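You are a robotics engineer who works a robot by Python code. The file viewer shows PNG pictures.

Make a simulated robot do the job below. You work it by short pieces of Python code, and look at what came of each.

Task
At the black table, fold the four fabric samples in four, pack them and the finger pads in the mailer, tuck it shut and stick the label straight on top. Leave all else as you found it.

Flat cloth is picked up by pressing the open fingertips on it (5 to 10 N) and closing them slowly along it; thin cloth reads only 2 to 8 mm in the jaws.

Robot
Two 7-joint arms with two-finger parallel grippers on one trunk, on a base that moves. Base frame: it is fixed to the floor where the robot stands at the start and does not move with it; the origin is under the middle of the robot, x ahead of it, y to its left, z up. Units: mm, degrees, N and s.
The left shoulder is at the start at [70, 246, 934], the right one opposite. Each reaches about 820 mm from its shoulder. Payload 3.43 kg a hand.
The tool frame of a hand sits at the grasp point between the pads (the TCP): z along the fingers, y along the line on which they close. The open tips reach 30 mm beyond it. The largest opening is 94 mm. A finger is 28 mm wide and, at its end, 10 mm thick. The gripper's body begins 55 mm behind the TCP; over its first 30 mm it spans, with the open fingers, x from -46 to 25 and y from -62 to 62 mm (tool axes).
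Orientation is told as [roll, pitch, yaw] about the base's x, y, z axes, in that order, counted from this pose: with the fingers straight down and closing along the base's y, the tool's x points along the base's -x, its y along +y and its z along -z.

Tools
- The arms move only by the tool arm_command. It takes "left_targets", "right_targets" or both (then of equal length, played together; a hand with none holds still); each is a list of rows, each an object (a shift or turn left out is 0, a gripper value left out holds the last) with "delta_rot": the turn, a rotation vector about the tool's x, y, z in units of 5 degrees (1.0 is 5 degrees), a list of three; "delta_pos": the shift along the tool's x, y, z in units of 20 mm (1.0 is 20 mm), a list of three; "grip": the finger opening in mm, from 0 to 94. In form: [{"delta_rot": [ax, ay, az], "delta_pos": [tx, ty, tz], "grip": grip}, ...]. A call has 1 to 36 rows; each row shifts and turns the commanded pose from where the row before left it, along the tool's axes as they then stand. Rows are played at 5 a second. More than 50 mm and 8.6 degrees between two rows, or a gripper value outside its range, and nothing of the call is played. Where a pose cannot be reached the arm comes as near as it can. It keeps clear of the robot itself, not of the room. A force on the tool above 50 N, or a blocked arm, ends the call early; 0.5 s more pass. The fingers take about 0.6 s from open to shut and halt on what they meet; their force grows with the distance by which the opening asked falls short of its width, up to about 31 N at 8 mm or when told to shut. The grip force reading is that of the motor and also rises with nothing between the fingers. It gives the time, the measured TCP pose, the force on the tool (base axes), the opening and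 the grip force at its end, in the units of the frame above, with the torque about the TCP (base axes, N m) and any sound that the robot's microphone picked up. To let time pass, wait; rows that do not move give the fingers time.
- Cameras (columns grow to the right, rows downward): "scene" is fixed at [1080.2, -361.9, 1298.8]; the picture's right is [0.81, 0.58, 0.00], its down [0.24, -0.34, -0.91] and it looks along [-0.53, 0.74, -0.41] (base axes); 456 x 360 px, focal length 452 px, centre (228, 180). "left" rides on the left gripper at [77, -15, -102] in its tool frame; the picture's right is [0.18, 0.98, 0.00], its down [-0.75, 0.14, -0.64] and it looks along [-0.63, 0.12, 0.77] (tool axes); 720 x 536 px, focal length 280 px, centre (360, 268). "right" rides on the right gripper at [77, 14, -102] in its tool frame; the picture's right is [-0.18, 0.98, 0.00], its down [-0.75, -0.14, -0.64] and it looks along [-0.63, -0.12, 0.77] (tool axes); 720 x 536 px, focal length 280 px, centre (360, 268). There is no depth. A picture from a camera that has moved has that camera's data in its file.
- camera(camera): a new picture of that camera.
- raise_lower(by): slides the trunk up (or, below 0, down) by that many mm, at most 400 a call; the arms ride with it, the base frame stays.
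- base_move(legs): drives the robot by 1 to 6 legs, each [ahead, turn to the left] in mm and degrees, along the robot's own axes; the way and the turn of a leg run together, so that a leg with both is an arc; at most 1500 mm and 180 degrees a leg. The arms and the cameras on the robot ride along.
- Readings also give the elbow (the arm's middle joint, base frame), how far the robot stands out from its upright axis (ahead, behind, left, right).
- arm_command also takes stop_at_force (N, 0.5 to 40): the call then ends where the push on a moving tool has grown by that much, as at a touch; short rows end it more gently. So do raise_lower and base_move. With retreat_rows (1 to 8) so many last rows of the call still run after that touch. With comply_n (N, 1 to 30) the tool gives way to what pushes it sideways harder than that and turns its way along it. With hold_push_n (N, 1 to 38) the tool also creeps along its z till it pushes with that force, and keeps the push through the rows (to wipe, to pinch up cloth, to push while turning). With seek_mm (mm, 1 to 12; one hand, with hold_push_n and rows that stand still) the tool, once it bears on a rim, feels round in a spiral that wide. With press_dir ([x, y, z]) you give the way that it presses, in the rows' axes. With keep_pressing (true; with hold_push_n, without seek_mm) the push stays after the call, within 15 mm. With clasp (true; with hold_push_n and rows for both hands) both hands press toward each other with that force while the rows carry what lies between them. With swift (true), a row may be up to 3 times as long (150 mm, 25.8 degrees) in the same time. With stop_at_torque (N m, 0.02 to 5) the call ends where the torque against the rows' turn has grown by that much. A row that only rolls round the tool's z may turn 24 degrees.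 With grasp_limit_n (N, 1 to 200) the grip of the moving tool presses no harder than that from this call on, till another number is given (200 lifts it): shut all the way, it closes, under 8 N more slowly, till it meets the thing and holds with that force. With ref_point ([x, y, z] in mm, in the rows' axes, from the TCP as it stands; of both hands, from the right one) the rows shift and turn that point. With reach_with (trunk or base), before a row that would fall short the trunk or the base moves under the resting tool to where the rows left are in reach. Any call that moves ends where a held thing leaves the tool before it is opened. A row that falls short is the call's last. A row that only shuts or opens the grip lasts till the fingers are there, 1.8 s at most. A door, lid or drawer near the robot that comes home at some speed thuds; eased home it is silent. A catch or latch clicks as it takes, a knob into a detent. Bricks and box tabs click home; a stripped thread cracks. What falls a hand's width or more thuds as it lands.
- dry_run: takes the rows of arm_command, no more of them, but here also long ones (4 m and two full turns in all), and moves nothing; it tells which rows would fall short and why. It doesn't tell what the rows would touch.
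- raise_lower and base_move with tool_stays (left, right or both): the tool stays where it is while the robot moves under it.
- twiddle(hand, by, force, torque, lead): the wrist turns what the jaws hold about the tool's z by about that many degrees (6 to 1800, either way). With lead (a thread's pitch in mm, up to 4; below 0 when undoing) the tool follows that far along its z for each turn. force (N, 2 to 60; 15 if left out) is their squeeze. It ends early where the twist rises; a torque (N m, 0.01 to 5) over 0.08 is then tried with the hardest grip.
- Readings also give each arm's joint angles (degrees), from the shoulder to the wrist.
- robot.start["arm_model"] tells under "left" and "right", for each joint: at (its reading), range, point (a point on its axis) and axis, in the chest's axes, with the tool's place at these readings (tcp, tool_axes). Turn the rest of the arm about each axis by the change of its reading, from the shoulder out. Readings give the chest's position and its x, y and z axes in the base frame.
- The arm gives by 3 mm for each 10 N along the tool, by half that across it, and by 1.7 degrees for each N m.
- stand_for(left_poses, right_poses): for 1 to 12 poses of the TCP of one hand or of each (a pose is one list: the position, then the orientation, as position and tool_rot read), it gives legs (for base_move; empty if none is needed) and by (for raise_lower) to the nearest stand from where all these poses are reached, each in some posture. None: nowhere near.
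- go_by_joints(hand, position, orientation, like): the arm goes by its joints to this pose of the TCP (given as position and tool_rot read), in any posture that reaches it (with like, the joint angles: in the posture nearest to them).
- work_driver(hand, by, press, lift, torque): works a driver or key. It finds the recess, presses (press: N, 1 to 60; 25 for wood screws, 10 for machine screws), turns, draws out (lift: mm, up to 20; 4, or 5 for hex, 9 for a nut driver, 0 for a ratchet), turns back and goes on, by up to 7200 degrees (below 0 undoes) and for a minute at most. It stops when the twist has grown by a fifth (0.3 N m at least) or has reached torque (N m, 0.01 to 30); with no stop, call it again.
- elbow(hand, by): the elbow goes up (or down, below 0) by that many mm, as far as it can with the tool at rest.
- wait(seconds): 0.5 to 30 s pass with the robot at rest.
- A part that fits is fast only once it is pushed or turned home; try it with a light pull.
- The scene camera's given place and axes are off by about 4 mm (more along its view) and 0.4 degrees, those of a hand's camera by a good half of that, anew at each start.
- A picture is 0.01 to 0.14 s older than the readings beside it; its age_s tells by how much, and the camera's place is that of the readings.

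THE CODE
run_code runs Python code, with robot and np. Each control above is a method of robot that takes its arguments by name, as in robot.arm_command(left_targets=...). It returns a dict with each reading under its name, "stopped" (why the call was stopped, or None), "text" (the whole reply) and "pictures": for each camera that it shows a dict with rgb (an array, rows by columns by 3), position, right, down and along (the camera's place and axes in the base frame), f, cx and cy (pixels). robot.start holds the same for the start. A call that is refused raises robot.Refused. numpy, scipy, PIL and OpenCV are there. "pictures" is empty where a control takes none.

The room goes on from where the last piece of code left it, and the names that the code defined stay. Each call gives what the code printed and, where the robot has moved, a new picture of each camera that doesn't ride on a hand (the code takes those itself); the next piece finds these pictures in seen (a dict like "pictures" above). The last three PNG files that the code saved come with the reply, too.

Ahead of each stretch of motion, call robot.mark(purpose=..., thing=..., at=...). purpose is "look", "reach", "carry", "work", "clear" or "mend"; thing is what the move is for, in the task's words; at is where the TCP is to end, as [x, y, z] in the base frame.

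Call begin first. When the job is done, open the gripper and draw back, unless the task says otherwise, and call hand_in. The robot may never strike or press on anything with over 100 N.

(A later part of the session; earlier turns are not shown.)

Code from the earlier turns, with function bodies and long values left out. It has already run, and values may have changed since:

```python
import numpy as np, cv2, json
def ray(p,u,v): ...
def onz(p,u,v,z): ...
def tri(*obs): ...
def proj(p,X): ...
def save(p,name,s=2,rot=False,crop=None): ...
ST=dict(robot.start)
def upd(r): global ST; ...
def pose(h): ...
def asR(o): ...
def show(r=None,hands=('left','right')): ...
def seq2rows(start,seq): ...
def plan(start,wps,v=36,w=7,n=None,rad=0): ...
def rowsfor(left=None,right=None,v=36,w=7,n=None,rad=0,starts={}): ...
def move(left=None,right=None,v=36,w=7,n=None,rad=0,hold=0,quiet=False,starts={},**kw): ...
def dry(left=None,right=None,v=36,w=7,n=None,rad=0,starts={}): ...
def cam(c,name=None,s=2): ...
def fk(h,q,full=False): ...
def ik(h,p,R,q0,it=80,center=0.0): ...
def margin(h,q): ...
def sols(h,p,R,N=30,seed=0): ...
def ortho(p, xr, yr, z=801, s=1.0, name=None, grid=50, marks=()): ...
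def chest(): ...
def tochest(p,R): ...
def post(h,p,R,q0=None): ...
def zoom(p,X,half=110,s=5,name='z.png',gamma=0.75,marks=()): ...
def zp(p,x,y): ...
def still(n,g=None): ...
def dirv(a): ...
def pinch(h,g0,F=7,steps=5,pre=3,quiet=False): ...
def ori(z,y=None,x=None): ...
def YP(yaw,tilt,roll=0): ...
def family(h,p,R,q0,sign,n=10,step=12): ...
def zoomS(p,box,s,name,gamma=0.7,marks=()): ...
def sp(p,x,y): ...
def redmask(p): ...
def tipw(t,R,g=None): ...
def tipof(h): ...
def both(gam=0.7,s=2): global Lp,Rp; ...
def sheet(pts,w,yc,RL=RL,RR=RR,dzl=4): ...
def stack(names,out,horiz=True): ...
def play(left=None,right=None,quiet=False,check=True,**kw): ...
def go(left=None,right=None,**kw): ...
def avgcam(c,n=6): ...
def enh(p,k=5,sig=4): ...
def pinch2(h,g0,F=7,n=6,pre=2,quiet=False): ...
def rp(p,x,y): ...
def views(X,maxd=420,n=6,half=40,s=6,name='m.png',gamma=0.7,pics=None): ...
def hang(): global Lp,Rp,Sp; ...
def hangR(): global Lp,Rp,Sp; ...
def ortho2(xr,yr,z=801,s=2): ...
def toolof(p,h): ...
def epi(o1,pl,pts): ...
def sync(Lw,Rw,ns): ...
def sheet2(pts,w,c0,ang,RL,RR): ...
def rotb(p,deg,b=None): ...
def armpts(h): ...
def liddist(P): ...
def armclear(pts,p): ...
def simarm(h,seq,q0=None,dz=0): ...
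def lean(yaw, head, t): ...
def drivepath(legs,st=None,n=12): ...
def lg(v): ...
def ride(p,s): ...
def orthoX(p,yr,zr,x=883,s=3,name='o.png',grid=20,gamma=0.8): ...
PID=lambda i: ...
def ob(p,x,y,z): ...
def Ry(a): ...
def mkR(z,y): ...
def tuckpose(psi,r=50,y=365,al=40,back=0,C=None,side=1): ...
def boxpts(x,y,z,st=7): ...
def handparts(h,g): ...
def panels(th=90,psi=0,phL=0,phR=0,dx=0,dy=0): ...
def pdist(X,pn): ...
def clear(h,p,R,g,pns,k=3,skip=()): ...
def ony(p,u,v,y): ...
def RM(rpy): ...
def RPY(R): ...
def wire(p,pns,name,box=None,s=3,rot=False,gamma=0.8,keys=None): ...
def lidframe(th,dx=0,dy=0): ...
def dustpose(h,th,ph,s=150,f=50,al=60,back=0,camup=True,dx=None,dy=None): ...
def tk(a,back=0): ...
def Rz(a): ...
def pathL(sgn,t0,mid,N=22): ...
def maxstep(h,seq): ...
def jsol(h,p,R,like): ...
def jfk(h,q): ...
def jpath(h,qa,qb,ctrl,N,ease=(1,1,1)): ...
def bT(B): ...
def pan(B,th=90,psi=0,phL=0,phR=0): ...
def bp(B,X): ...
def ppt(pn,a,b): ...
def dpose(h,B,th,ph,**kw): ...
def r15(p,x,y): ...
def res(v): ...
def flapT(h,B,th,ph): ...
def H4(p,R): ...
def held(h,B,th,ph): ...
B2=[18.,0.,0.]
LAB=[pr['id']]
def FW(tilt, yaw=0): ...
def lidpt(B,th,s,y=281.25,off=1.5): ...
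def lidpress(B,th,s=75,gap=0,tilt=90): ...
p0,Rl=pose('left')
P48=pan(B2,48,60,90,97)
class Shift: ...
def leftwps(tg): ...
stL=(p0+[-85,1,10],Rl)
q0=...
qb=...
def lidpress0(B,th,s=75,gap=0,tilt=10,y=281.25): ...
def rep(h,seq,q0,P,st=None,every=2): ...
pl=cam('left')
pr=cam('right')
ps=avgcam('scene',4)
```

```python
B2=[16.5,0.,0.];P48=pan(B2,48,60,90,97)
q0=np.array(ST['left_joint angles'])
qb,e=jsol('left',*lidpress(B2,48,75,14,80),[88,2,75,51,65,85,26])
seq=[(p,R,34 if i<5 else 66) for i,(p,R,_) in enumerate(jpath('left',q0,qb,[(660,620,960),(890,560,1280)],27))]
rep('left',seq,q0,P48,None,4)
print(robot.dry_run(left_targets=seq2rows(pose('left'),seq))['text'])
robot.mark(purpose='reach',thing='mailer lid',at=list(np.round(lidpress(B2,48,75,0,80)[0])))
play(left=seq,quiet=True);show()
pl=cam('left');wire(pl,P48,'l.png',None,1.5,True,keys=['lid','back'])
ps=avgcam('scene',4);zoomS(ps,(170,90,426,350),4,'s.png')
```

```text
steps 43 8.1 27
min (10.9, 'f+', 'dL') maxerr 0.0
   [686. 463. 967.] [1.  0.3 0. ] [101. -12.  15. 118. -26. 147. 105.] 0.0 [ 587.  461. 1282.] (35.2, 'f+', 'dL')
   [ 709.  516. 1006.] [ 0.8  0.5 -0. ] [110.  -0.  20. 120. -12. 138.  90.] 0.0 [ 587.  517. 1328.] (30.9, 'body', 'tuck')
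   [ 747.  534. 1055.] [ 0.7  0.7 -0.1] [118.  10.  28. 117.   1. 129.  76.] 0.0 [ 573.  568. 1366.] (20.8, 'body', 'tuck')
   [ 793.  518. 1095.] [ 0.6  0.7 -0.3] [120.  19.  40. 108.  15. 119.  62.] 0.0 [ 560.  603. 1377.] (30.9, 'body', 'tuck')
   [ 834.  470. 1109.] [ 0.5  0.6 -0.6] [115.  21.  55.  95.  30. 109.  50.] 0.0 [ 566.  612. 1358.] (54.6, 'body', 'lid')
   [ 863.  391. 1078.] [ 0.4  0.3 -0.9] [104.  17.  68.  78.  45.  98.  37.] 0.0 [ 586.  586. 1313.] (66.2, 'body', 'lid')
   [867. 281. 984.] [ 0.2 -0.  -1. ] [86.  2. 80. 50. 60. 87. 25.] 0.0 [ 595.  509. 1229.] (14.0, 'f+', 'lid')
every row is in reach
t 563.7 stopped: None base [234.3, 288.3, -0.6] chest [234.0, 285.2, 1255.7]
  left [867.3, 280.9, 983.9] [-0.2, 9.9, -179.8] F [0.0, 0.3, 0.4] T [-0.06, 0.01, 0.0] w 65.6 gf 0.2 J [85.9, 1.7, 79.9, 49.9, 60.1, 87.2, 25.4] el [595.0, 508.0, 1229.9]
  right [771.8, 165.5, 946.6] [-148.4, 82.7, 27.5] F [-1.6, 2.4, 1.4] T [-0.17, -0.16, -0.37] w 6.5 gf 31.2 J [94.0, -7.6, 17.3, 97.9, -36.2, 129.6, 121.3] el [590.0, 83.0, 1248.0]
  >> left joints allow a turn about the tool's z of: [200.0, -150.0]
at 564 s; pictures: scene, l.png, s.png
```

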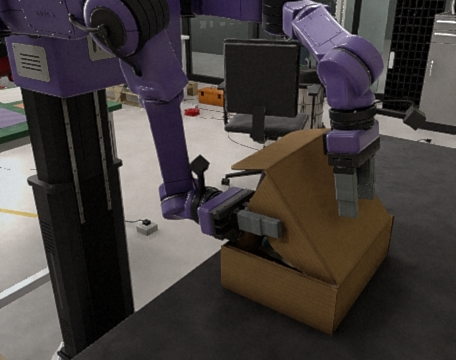

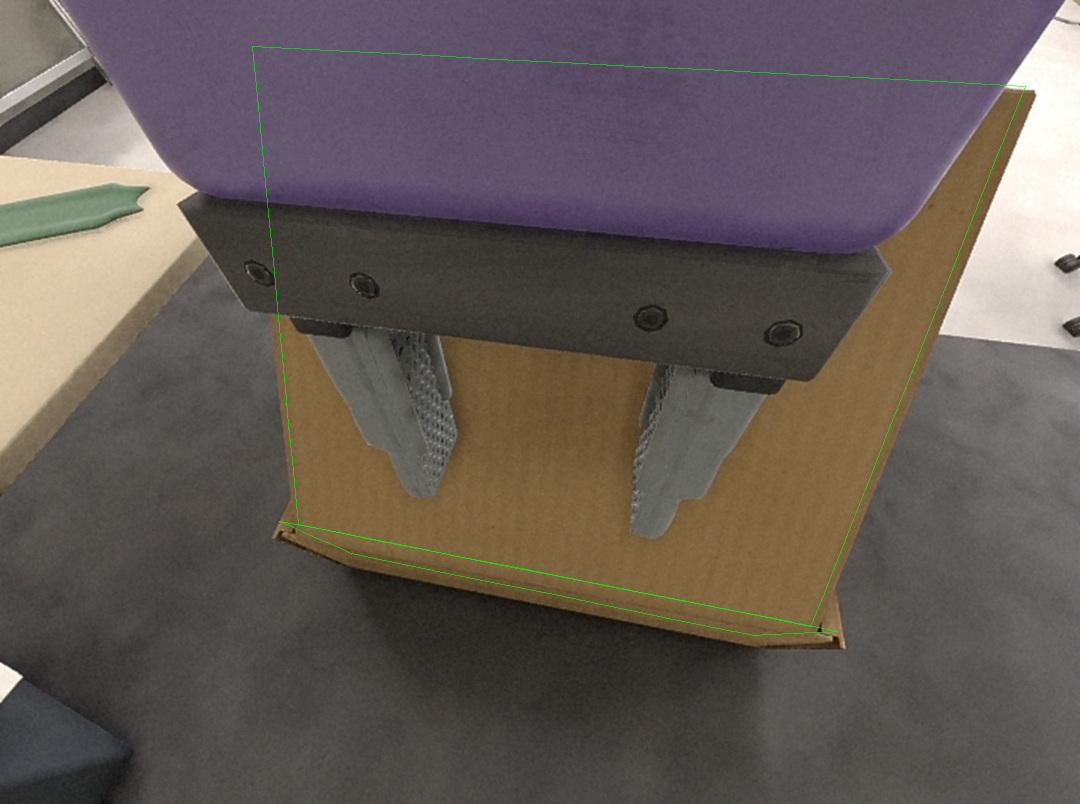

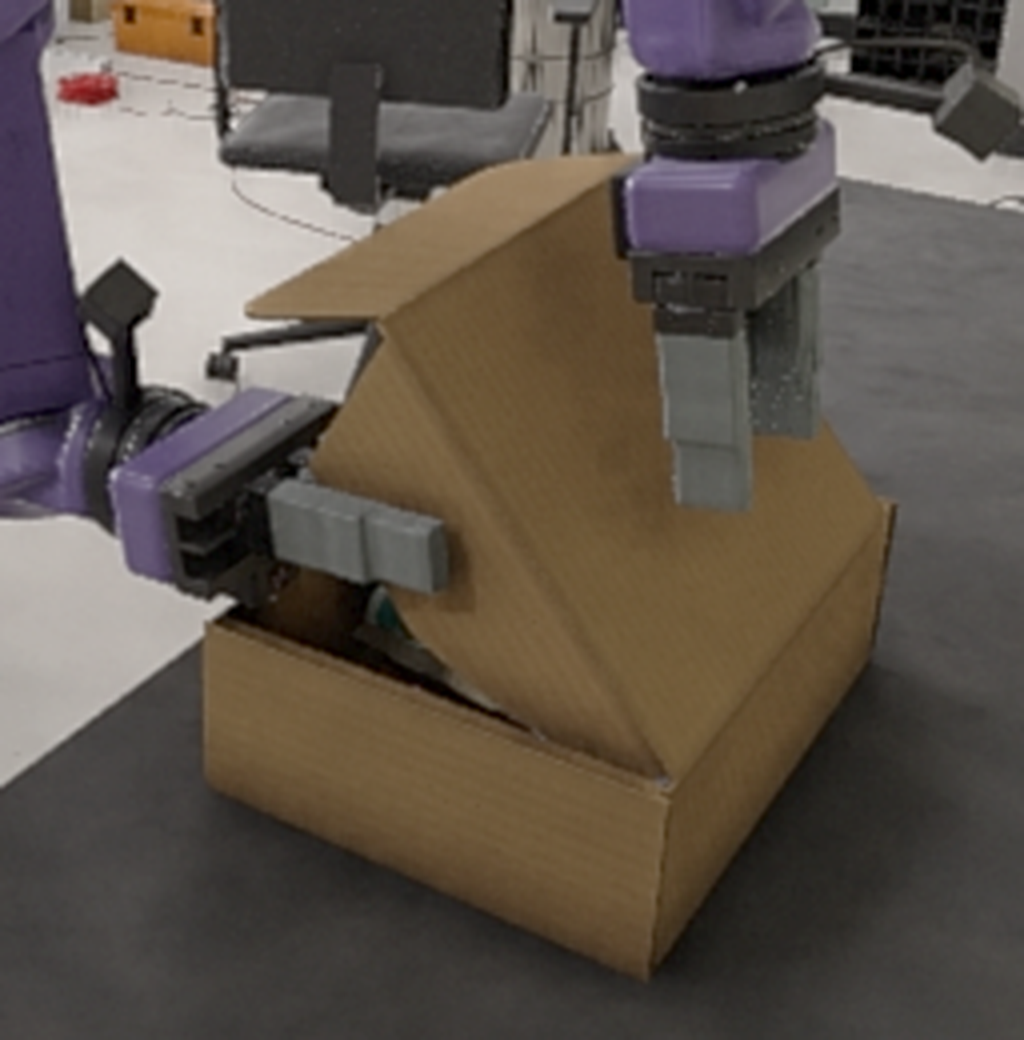

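```python
seq=[(*lidpress(B2,48,75,g,80),None) for g in np.linspace(14,-3,6)[1:]]
play(left=seq,quiet=True,stop_at_force=3);show()
pL,RL=pose('left');c=pL+RL@[-14,0,30];print(c, 'gap',(c-lidpt(B2,48,75))@np.array([np.sin(np.radians(48)),0,np.cos(np.radians(48))]))
ps=avgcam('scene',4);zoomS(ps,(170,90,426,350),4,'s.png')
```

```text
t 565.5 stopped: stopped in row 5 (left hand): the force on the tool changed by as much as was asked; the commanded pose now lies on the row's line, as far along as the tool got base [234.3, 288.3, -0.6] chest [234.3, 284.9, 1255.7]
  left [857.7, 281.4, 974.4] [0.3, 10.3, 179.9] F [0.6, 0.1, 0.6] T [-0.05, 0.02, 0.03] w 65.6 gf 0.1 J [85.3, 4.2, 79.7, 54.9, 59.2, 85.6, 28.4] el [596.0, 520.0, 1226.0]
  right [771.8, 165.4, 946.6] [-149.4, 82.8, 26.6] F [-1.3, 2.5, 0.6] T [-0.12, -0.12, -0.39] w 6.5 gf 31.1 J [94.1, -7.7, 17.2, 98.0, -36.3, 129.6, 121.2] el [590.0, 83.0, 1248.0]
  >> left joints allow a turn about the tool's z of: [200.0, -150.0]
  >> stopped in row 5 (left hand): the force on the tool changed by as much as was asked; the commanded pose now lies on the row's line, as far along as the tool got
[849.3 281.3 942.4] gap 0.3984983582507681
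at 566 s; pictures: scene, s.png
```

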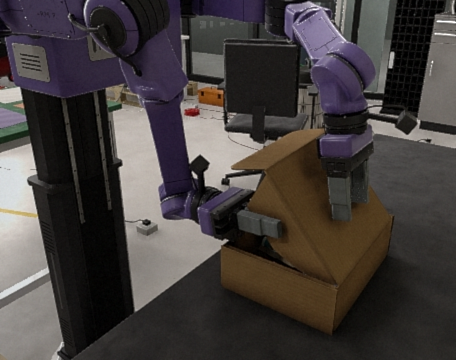

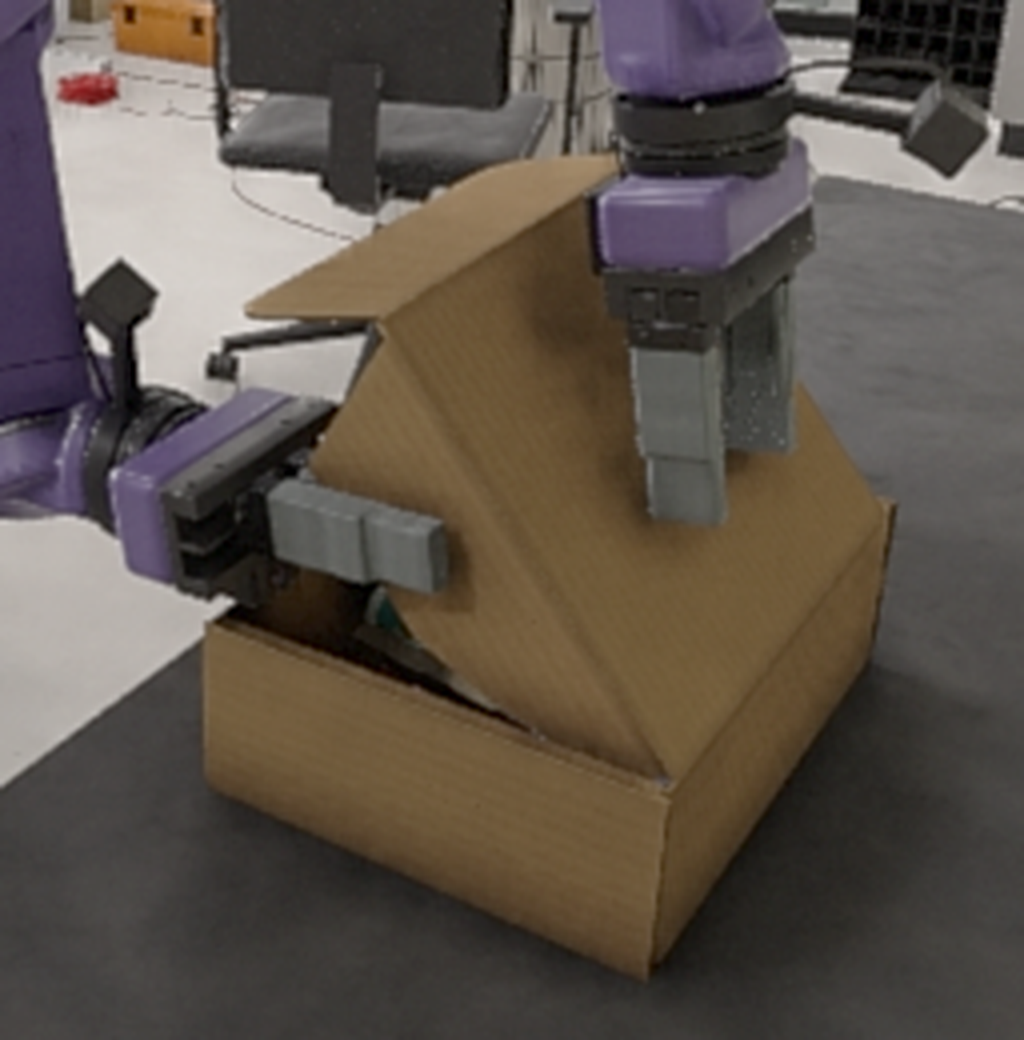

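```python
def pushpose(B,th,psi,rho=55,gap=0,tilt=60,y=281.25):
    o,u,v,_,_=pan(B,th,psi)['tuck'];n=np.cross(u,v);n=n if n@[-0.7,0,0.7]>0 else -n
    R=FW(tilt,B[2]);c=o+rho*u+y*v+(1.5+gap)*n
    return c-R@[14,0,30],R
c,A=chest()
for args in((48,60,52,22,60),(22,107,52,0,60)):
    tg=pushpose(B2,*args);print(args,tg[0],clear('right',*tg,66,pan(B2,args[0],args[1],90,90),3))
    for q in sols('right',A.T@(tg[0]-c),A.T@tg[1],40): print('   ',np.round(q),round(margin('right',q)),np.round(jfk('right',q)[2][3]))
```

```text
(48, 60, 52, 22, 60) [ 680.8  281.2 1065.8] [(13.4, 'f+', 'tuck'), (13.4, 'f-', 'tuck'), (55.6, 'f+', 'lid')]
    [ 76.  23.  97. 118.   8. 121.  47.] 26 [ 571.  -52. 1192.]
    [128.  10.  55. 118.  63.  66.  89.] 26 [ 540.    9. 1421.]
    [100.  22.  77. 118.  34.  97.  70.] 26 [ 577.  -47. 1299.]
    [112.  19.  68. 118. -85. -85. -52.] 26 [ 568.  -32. 1351.]
    [138.   2.  48. 118. -78. -53. -57.] 25 [ 511.   46. 1458.]
(22, 107, 52, 0, 60) [678.9 281.2 928.2] [(0.0, 'f+', 'tuck'), (0.0, 'f-', 'tuck'), (12.4, 'f+', 'front')]
    [ 48.  22. 101. 110. -15. 112.  43.] 34 [ 511.  -46. 1072.]
    [ 79.  20.  72. 110.  14.  93.  74.] 34 [ 576.  -39. 1195.]
    [  96.   13.   58.  110. -106.  -79.  -45.] 34 [ 590.   -5. 1268.]
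    [  65.   23.   86.  110. -115. -103.  -56.] 34 [ 551.  -50. 1134.]
at 566 s; pictures: none, as the robot has not moved
```

```python
pR,RR=pose('right')
hov=pushpose(B2,48,60,52,24,60)
seqA=[(pR+[0,-1.5,0],RR,14),(pR+[0,-3,3],RR,26),(pR+[-4,-3,10],RR,34),(pR+[-28,-3,11],RR,34),(pR+[-56,-2,12],RR,34),(pR+[-84,0,13],RR,34)]
qa=simarm('right',seqA)[-1][0];qb,e=jsol('right',*hov,[90,22,86,118,24,107,60]);print(qa,qb,e)
seqB=[(p,R,34 if i<3 else 66) for i,(p,R,_) in enumerate(jpath('right',qa,qb,[(640,170,975),(615,250,1060)],15))]
P48=pan(B2,48,60,90,90)
rep('right',seqA[2:]+seqB,simarm('right',seqA)[1][0],P48,seqA[1][:2],2)
print(robot.dry_run(right_targets=seq2rows(pose('right'),seqA+seqB))['text'])
def hh(pl_,Rl_,gl,pr_,Rr_,gr):
    from scipy.spatial import cKDTree
    A_=np.concatenate(list(handparts('left',gl).values()))@Rl_.T+pl_;B_=np.concatenate(list(handparts('right',gr).values()))@Rr_.T+pr_
    return round(cKDTree(A_).query(B_)[0].min())
print('hand-hand',[hh(*pose('left'),66,p,R,66) for p,R,g in seqB[::3]+seqB[-1:]])
for th,psi in((48,60),(40,80),(30,107),(20,107)): print(th,hh(*lidpress(B2,th,75,0,80),66,*pushpose(B2,th,psi,52),66))
```

```text
[ 97.9 -20.   13.6 112.2 -37.  151.2 117.3] [ 90.2  23.7  85.9 118.   23.9 107.8  60.8] 0.0008450746411288959
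steps 28 6.2 19
min (5.6, 'f-', 'tuck') maxerr 0.001
   [768. 162. 957.] [ 1.  -0.1  0.1] [ 96.  -8.  17. 101. -36. 131. 121.] 0.001 [ 590.   83. 1258.] (9.4, 'f+', 'dR')
   [716. 163. 959.] [ 1.  -0.1  0.1] [ 98. -15.  15. 109. -37. 144. 118.] 0.0 [ 582.  118. 1264.] (11.7, 'f+', 'dR')
   [679. 167. 964.] [ 1.  -0.1  0. ] [100. -17.  19. 115. -33. 148. 114.] 0.0 [ 578.  130. 1275.] (25.1, 'f+', 'dR')
   [662. 176. 976.] [ 1.  -0.2 -0.1] [103. -10.  29. 121. -24. 142. 106.] 0.0 [ 583.  101. 1296.] (30.6, 'f-', 'tuck')
   [650. 191. 993.] [ 0.9 -0.3 -0.3] [106.  -3.  39. 126. -16. 136.  99.] 0.0 [ 586.   68. 1312.] (21.9, 'f-', 'tuck')
   [ 643.  208. 1012.] [ 0.9 -0.3 -0.4] [106.   5.  48. 129.  -7. 130.  92.] 0.0 [ 586.   34. 1319.] (12.1, 'f-', 'tuck')
   [ 641.  228. 1031.] [ 0.8 -0.2 -0.6] [105.  12.  58. 130.   2. 123.  86.] 0.0 [ 584.    2. 1317.] (5.6, 'f-', 'tuck')
   [ 646.  248. 1048.] [ 0.7 -0.2 -0.7] [103.  17.  67. 128.  11. 117.  79.] 0.0 [ 582.  -23. 1308.] (11.9, 'f-', 'tuck')
   [ 659.  266. 1061.] [ 0.6 -0.1 -0.8] [ 99.  21.  75. 124.  20. 110.  72.] 0.0 [ 580.  -41. 1294.] (16.0, 'f-', 'tuck')
   [ 680.  281. 1068.] [ 0.5  0.  -0.9] [ 95.  23.  82. 118.  29. 103.  65.] 0.0 [ 578.  -52. 1276.] (15.4, 'f+', 'tuck')
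every row is in reach
hand-hand [99, 111, 119, 120, 82, 45]
48 44
40 52
30 43
20 49
at 566 s; pictures: scene
```

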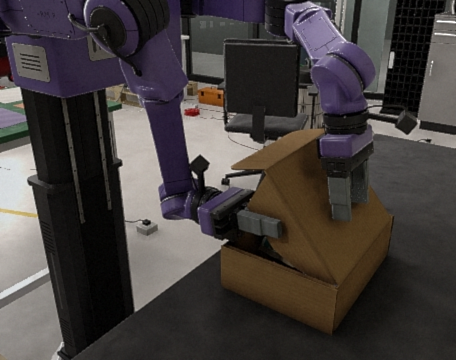

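```python
YP_=272.
hov=pushpose(B2,48,60,54,22,56,YP_)
qb,e=jsol('right',*hov,[90,22,86,118,24,107,60])
seqB=[(p,R,34 if i<3 else 66) for i,(p,R,_) in enumerate(jpath('right',qa,qb,[(625,165,985),(600,235,1075)],13))]
rep('right',seqA[2:]+seqB,simarm('right',seqA)[1][0],P48,seqA[1][:2],3)
robot.mark(purpose='clear',thing='mailer dust flap (right)',at=list(np.round(seqA[-1][0])))
print(robot.dry_run(right_targets=seq2rows(pose('right'),seqA+seqB))['text'])
play(right=seqA,quiet=True);show()
pa=cam('right');wire(pa,P48,'a.png',None,1.5,True,keys=['dR','tuck','wR']);LAB.append(pa['id'])
ps=avgcam('scene',4);zoomS(ps,(170,90,426,350),4,'s.png')
```

```text
steps 28 7.2 17
min (9.4, 'f+', 'dR') maxerr 0.001
   [744. 162. 958.] [ 1.  -0.1  0.1] [ 97. -11.  16. 105. -37. 137. 120.] 0.0 [ 587.   97. 1262.] (10.9, 'f+', 'dR')
   [674. 166. 967.] [ 1.  -0.1  0. ] [101. -17.  19. 117. -33. 148. 113.] 0.0 [ 578.  127. 1280.] (29.6, 'f+', 'dR')
   [642. 182. 997.] [ 0.9 -0.2 -0.3] [107.  -3.  36. 129. -19. 137. 102.] 0.0 [ 584.   71. 1319.] (19.7, 'f-', 'tuck')
   [ 629.  210. 1031.] [ 0.8 -0.2 -0.5] [109.  10.  52. 135.  -4. 126.  91.] 0.0 [ 582.    7. 1331.] (17.7, 'f-', 'tuck')
   [ 640.  242. 1057.] [ 0.7 -0.1 -0.7] [105.  20.  67. 132.  11. 114.  81.] 0.0 [ 576.  -39. 1315.] (25.6, 'f-', 'tuck')
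   [ 678.  272. 1063.] [ 0.6 -0.  -0.8] [ 97.  24.  78. 122.  26. 101.  70.] 0.0 [ 575.  -58. 1285.] (11.6, 'f+', 'tuck')
every row is in reach
t 568.1 stopped: None base [234.3, 288.3, -0.6] chest [234.6, 284.9, 1255.7]
  left [858.1, 281.3, 974.6] [0.3, 10.3, 179.9] F [1.4, 0.2, 1.2] T [-0.08, 0.0, 0.05] w 65.6 gf 0.1 J [85.3, 4.2, 79.8, 54.9, 59.2, 85.6, 28.5] el [596.0, 520.0, 1227.0]
  right [688.1, 165.3, 958.6] [-149.7, 82.8, 26.4] F [-0.5, 3.0, -0.5] T [-0.04, -0.15, -0.42] w 33.7 gf 0.0 J [97.7, -20.0, 13.5, 112.1, -37.2, 151.3, 117.2] el [574.0, 141.0, 1264.0]
  >> right joints allow a turn about the tool's z of: [90.0, -290.0]
at 568 s; pictures: scene, a.png, s.png
```

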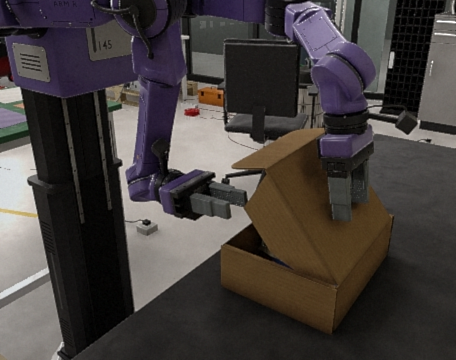

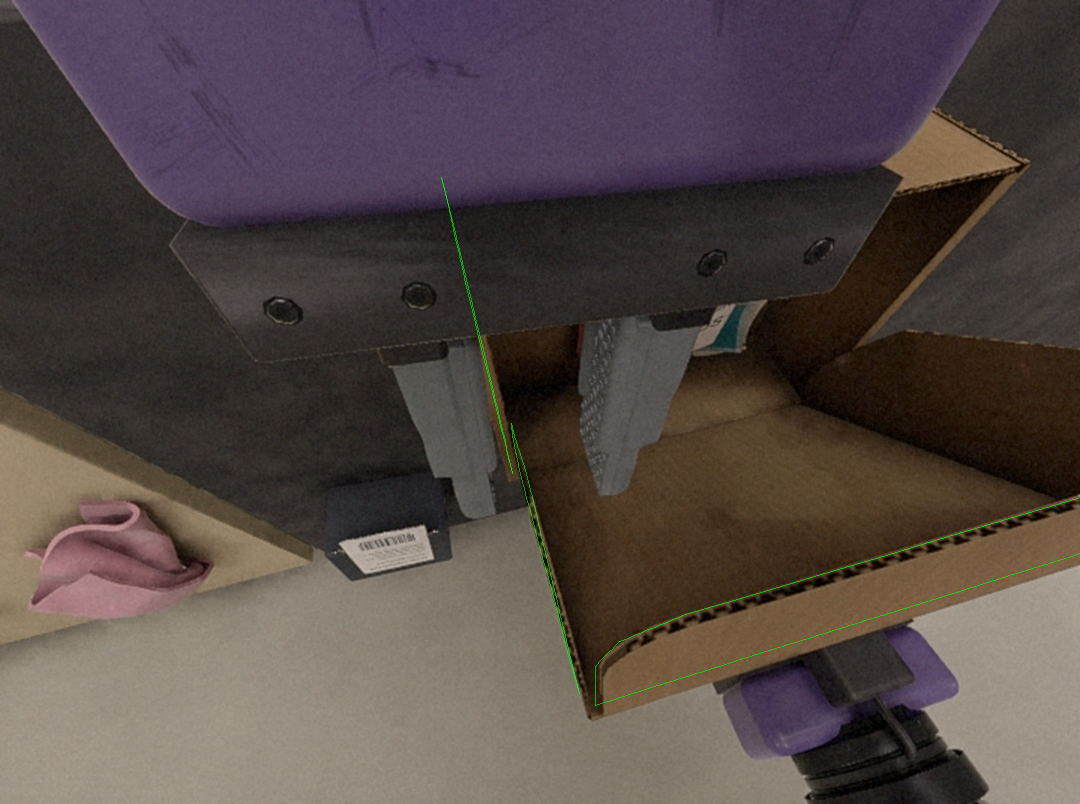

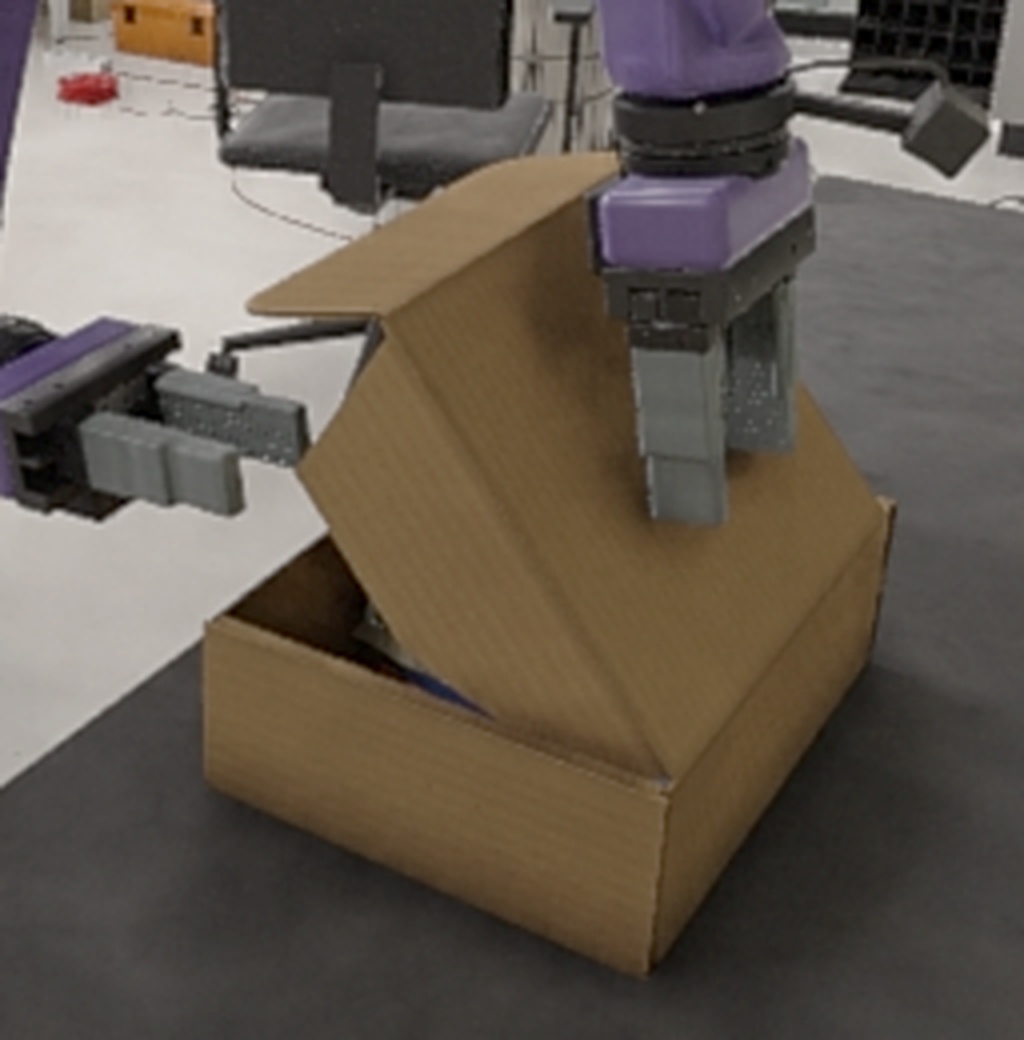

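```python
robot.mark(purpose='reach',thing='mailer tuck flap',at=list(np.round(hov[0])))
qa=np.array(ST['right_joint angles'])
seqB=[(p,R,34 if i<3 else 66) for i,(p,R,_) in enumerate(jpath('right',qa,qb,[(625,165,985),(600,235,1075)],13))]
play(right=seqB,quiet=True);show()
pr=cam('right');wire(pr,P48,'r.png',None,2,True,keys=['tuck','lid','front'])
ps=avgcam('scene',4);zoomS(ps,(170,60,426,350),4,'s.png')
```

```text
t 571.1 stopped: None base [234.3, 288.3, -0.6] chest [234.9, 284.7, 1255.7]
  left [858.3, 281.2, 974.4] [0.3, 10.3, 179.9] F [1.3, 0.2, 1.7] T [-0.08, -0.03, 0.05] w 65.6 gf 0.0 J [85.3, 4.2, 79.8, 54.9, 59.2, 85.6, 28.5] el [596.0, 520.0, 1227.0]
  right [677.8, 271.5, 1063.2] [-0.3, 33.9, 179.7] F [0.0, 1.2, -0.6] T [-0.17, -0.13, -0.1] w 65.6 gf 0.1 J [96.9, 24.7, 78.4, 121.8, 25.3, 101.5, 69.6] el [575.0, -59.0, 1283.0]
  >> right joints allow a turn about the tool's z of: [190.0, -280.0]
at 571 s; pictures: scene, r.png, s.png
```

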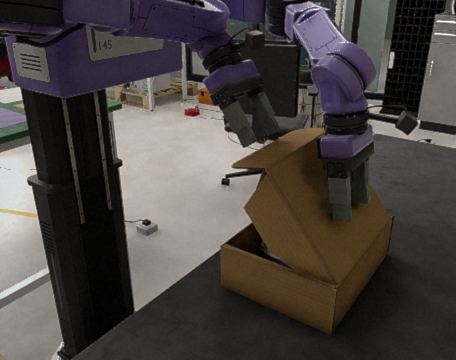

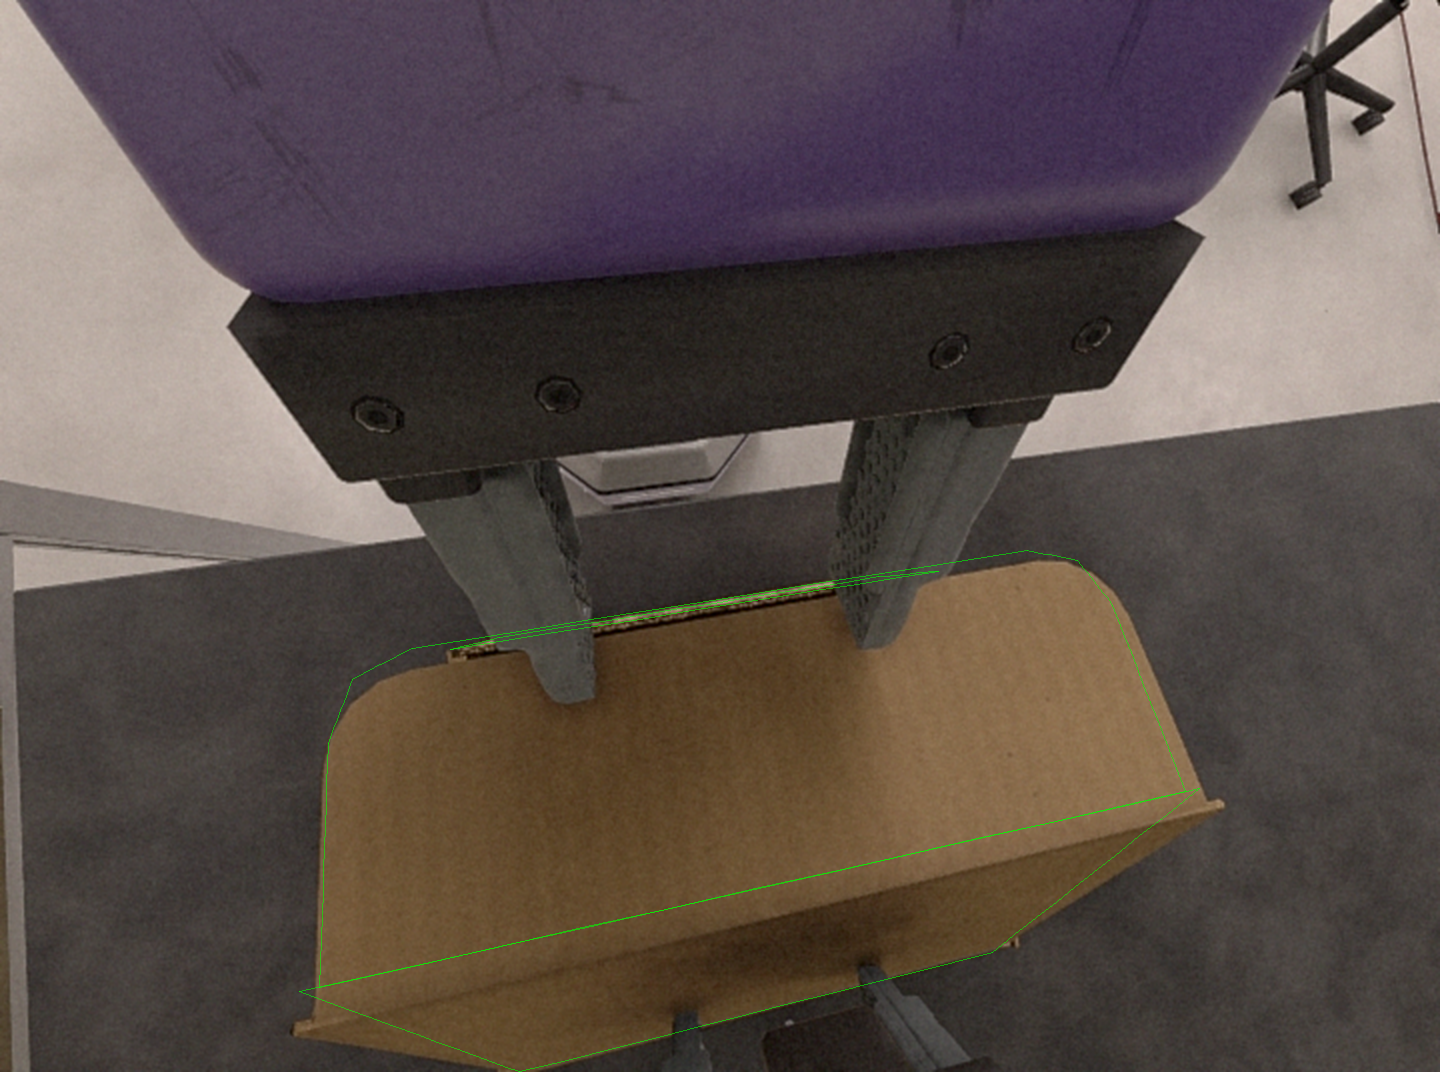

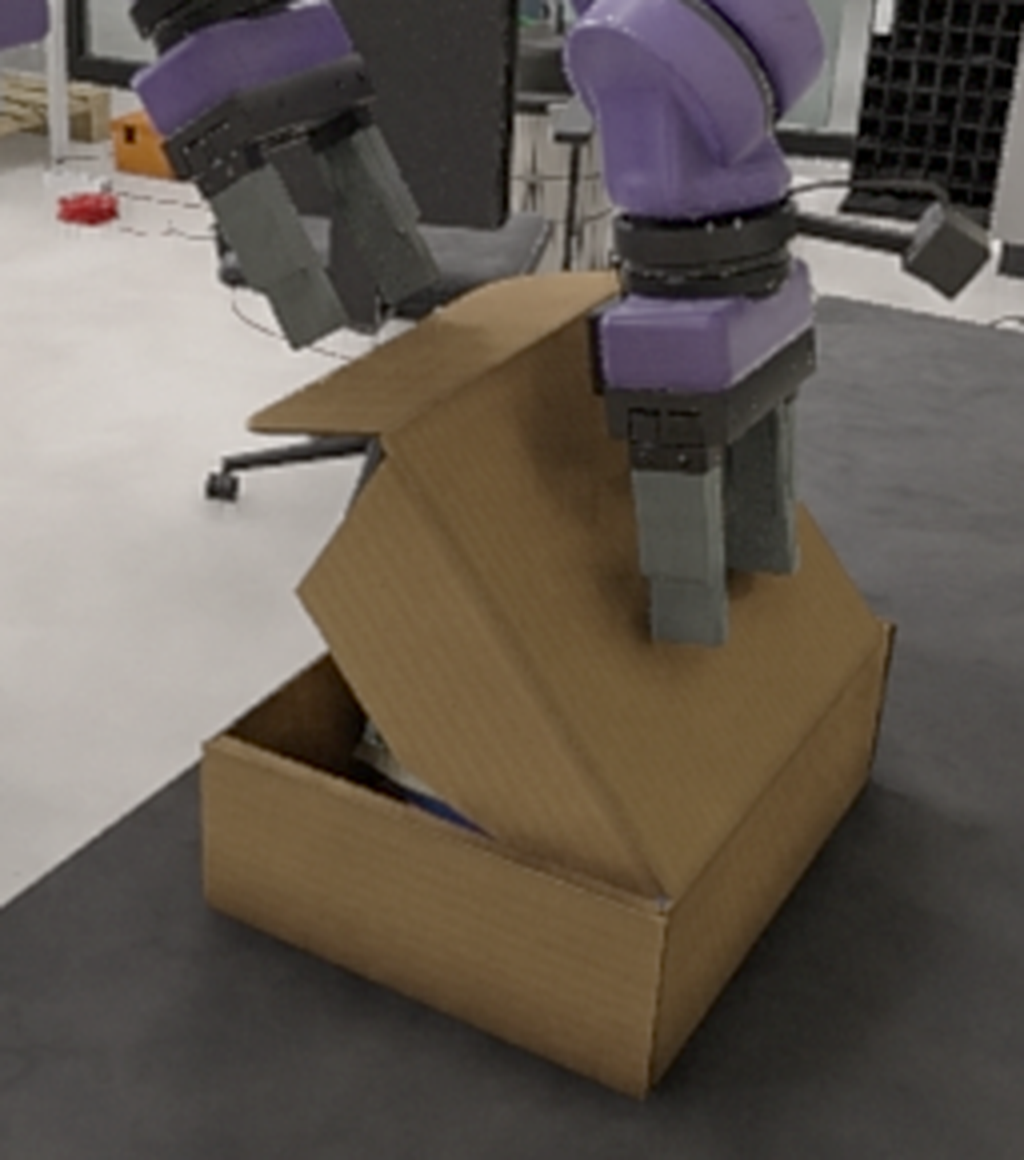

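```python
st=[(46,60,15),(43.5,60,8),(41,61,2),(38.5,65,0),(36.5,71,0),(35,77,0),(33.5,83,0),(32,89,0),(31,94,0),(30,99,0),(29,103,0),(28,106,0)]
sl=[(*lidpress(B2,th,75,0,80),None) for th,ps_,g in st];sr=[(*pushpose(B2,th,ps_,53,g,56,YP_),None) for th,ps_,g in st]
print(maxstep('left',sl),maxstep('right',sr))
robot.mark(purpose='work',thing='mailer tuck flap',at=list(np.round(sr[-1][0])))
play(left=sl,right=sr,quiet=True);show()
P_=pan(B2,28,106,90,90)
pr=cam('right');wire(pr,P_,'r.png',None,2,True,keys=['tuck','front'])
ps=avgcam('scene',4);wire(ps,P_,'s.png',(170,130,426,350),5,keys=['tuck','front','lid'])
```

```text
(np.float64(3.545080104753659), np.float64(0.4478541163110136)) (np.float64(15.905047184593734), np.float64(0.29912428965852966))
t 573.9 stopped: None base [234.3, 288.3, -0.6] chest [233.9, 285.1, 1255.7]
  left [840.4, 281.7, 956.7] [-0.1, 10.3, 179.9] F [3.6, 0.0, 5.5] T [0.01, -0.04, -0.01] w 65.6 gf 0.0 J [84.1, 6.2, 78.7, 60.1, 57.5, 84.3, 32.9] el [595.0, 531.0, 1220.0]
  right [678.6, 272.7, 947.0] [0.1, 34.3, 180.0] F [-2.3, 1.3, 0.2] T [-0.17, -0.05, -0.13] w 65.6 gf 0.0 J [85.1, 20.9, 68.2, 114.7, 12.6, 93.2, 78.5] el [580.0, -42.0, 1221.0]
  >> left joints allow a turn about the tool's z of: [200.0, -170.0]
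  >> right joints allow a turn about the tool's z of: [170.0, -220.0]
at 574 s; pictures: scene, r.png, s.png
```

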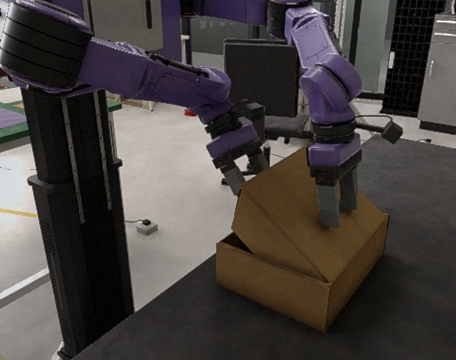

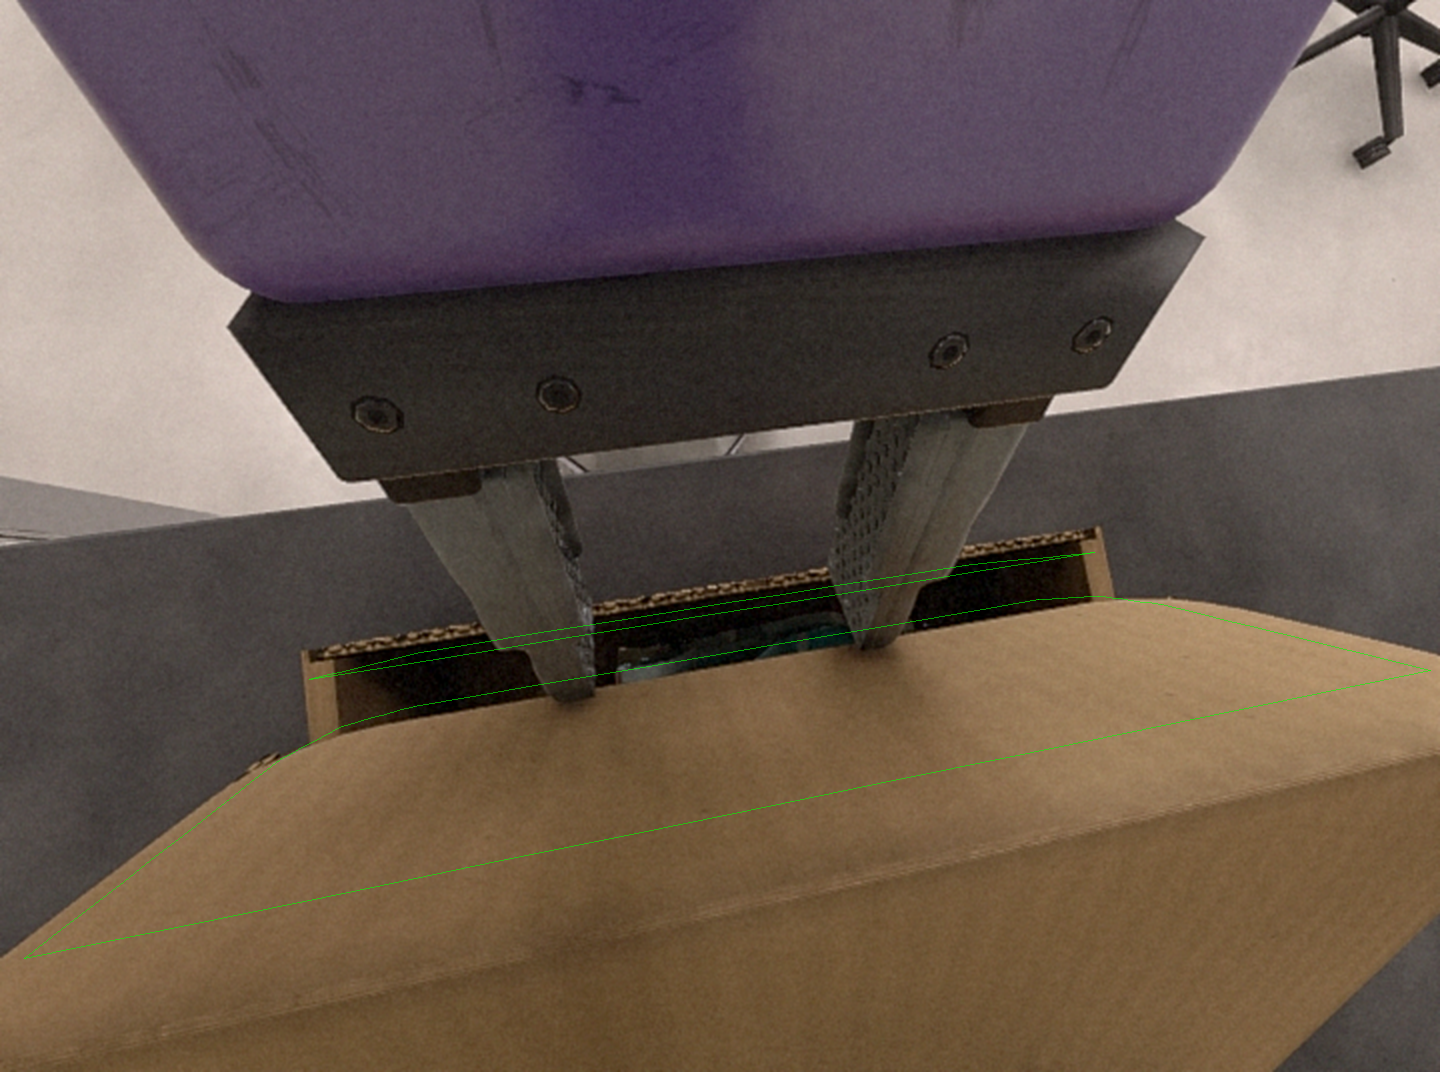

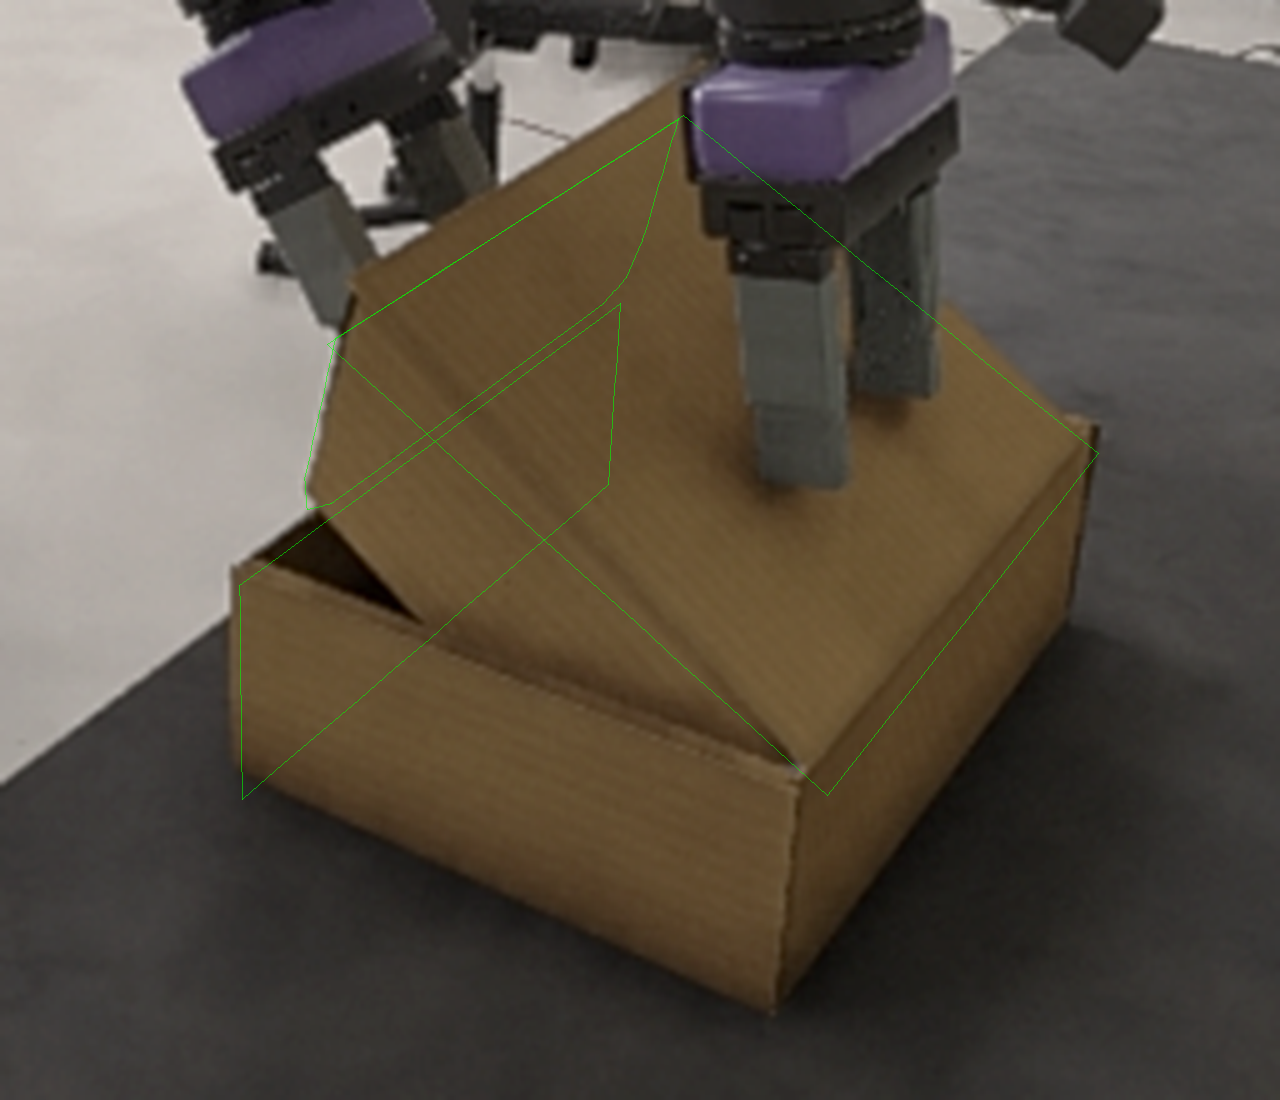

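```python
pl=cam('left');save(pl,'l.png',2,True)
for xy in((302,650),(1100,527)): print(np.round(onz(*rp(pr,*xy),886),1))
# crease & tip rays: intersect with circles
def circ(p,u,v,C,rad):
    o,d=ray(p,u,v);o2=np.array([o[0]-C[0],o[2]-C[1]]);d2=d[[0,2]];a=d2@d2;b=2*o2@d2;c=o2@o2-rad**2;D=b*b-4*a*c
    if D<0: return None
    return [np.round(o+d*t,1) for t in((-b-np.sqrt(D))/2/a,(-b+np.sqrt(D))/2/a)]
for xy in((700,918),(1300,785)): print('crease',[np.round(onz(*rp(pr,*xy),z),1) for z in(990,1000,1010)])
for xy in((420,718),(700,672),(1040,608)): print('tip',[np.round(onz(*rp(pr,*xy),z),1) for z in(910,920,930)])
pR,RR=pose('right');print('R corner',pR+RR@[14,0,30]);pL,RL=pose('left');print('L corner',pL+RL@[-14,0,30])
wire(ps,pan([6,0,0],33,108,90,90),'s.png',(170,130,426,350),5,keys=['dR','front','lid'])
```

```text
[684.1 146.6 886. ]
[684.6 419.2 886. ]
crease [array([730. , 257.1, 990. ]), array([ 724.5,  257.3, 1000. ]), array([ 719.1,  257.4, 1010. ])]
crease [array([730.3, 355. , 990. ]), array([ 724.8,  343.5, 1000. ]), array([ 719.3,  332. , 1010. ])]
tip [array([707.3, 188.9, 910. ]), array([705.9, 193.2, 920. ]), array([704.5, 197.4, 930. ])]
tip [array([707.9, 265.9, 910. ]), array([706.5, 265.4, 920. ]), array([705.1, 265. , 930. ])]
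tip [array([706.4, 372.9, 910. ]), array([705.1, 365.9, 920. ]), array([703.7, 358.9, 930. ])]
R corner [707.1 272.6 930.1]
L corner [832.  281.8 924.7]
at 574 s; pictures: l.png, s.png
```

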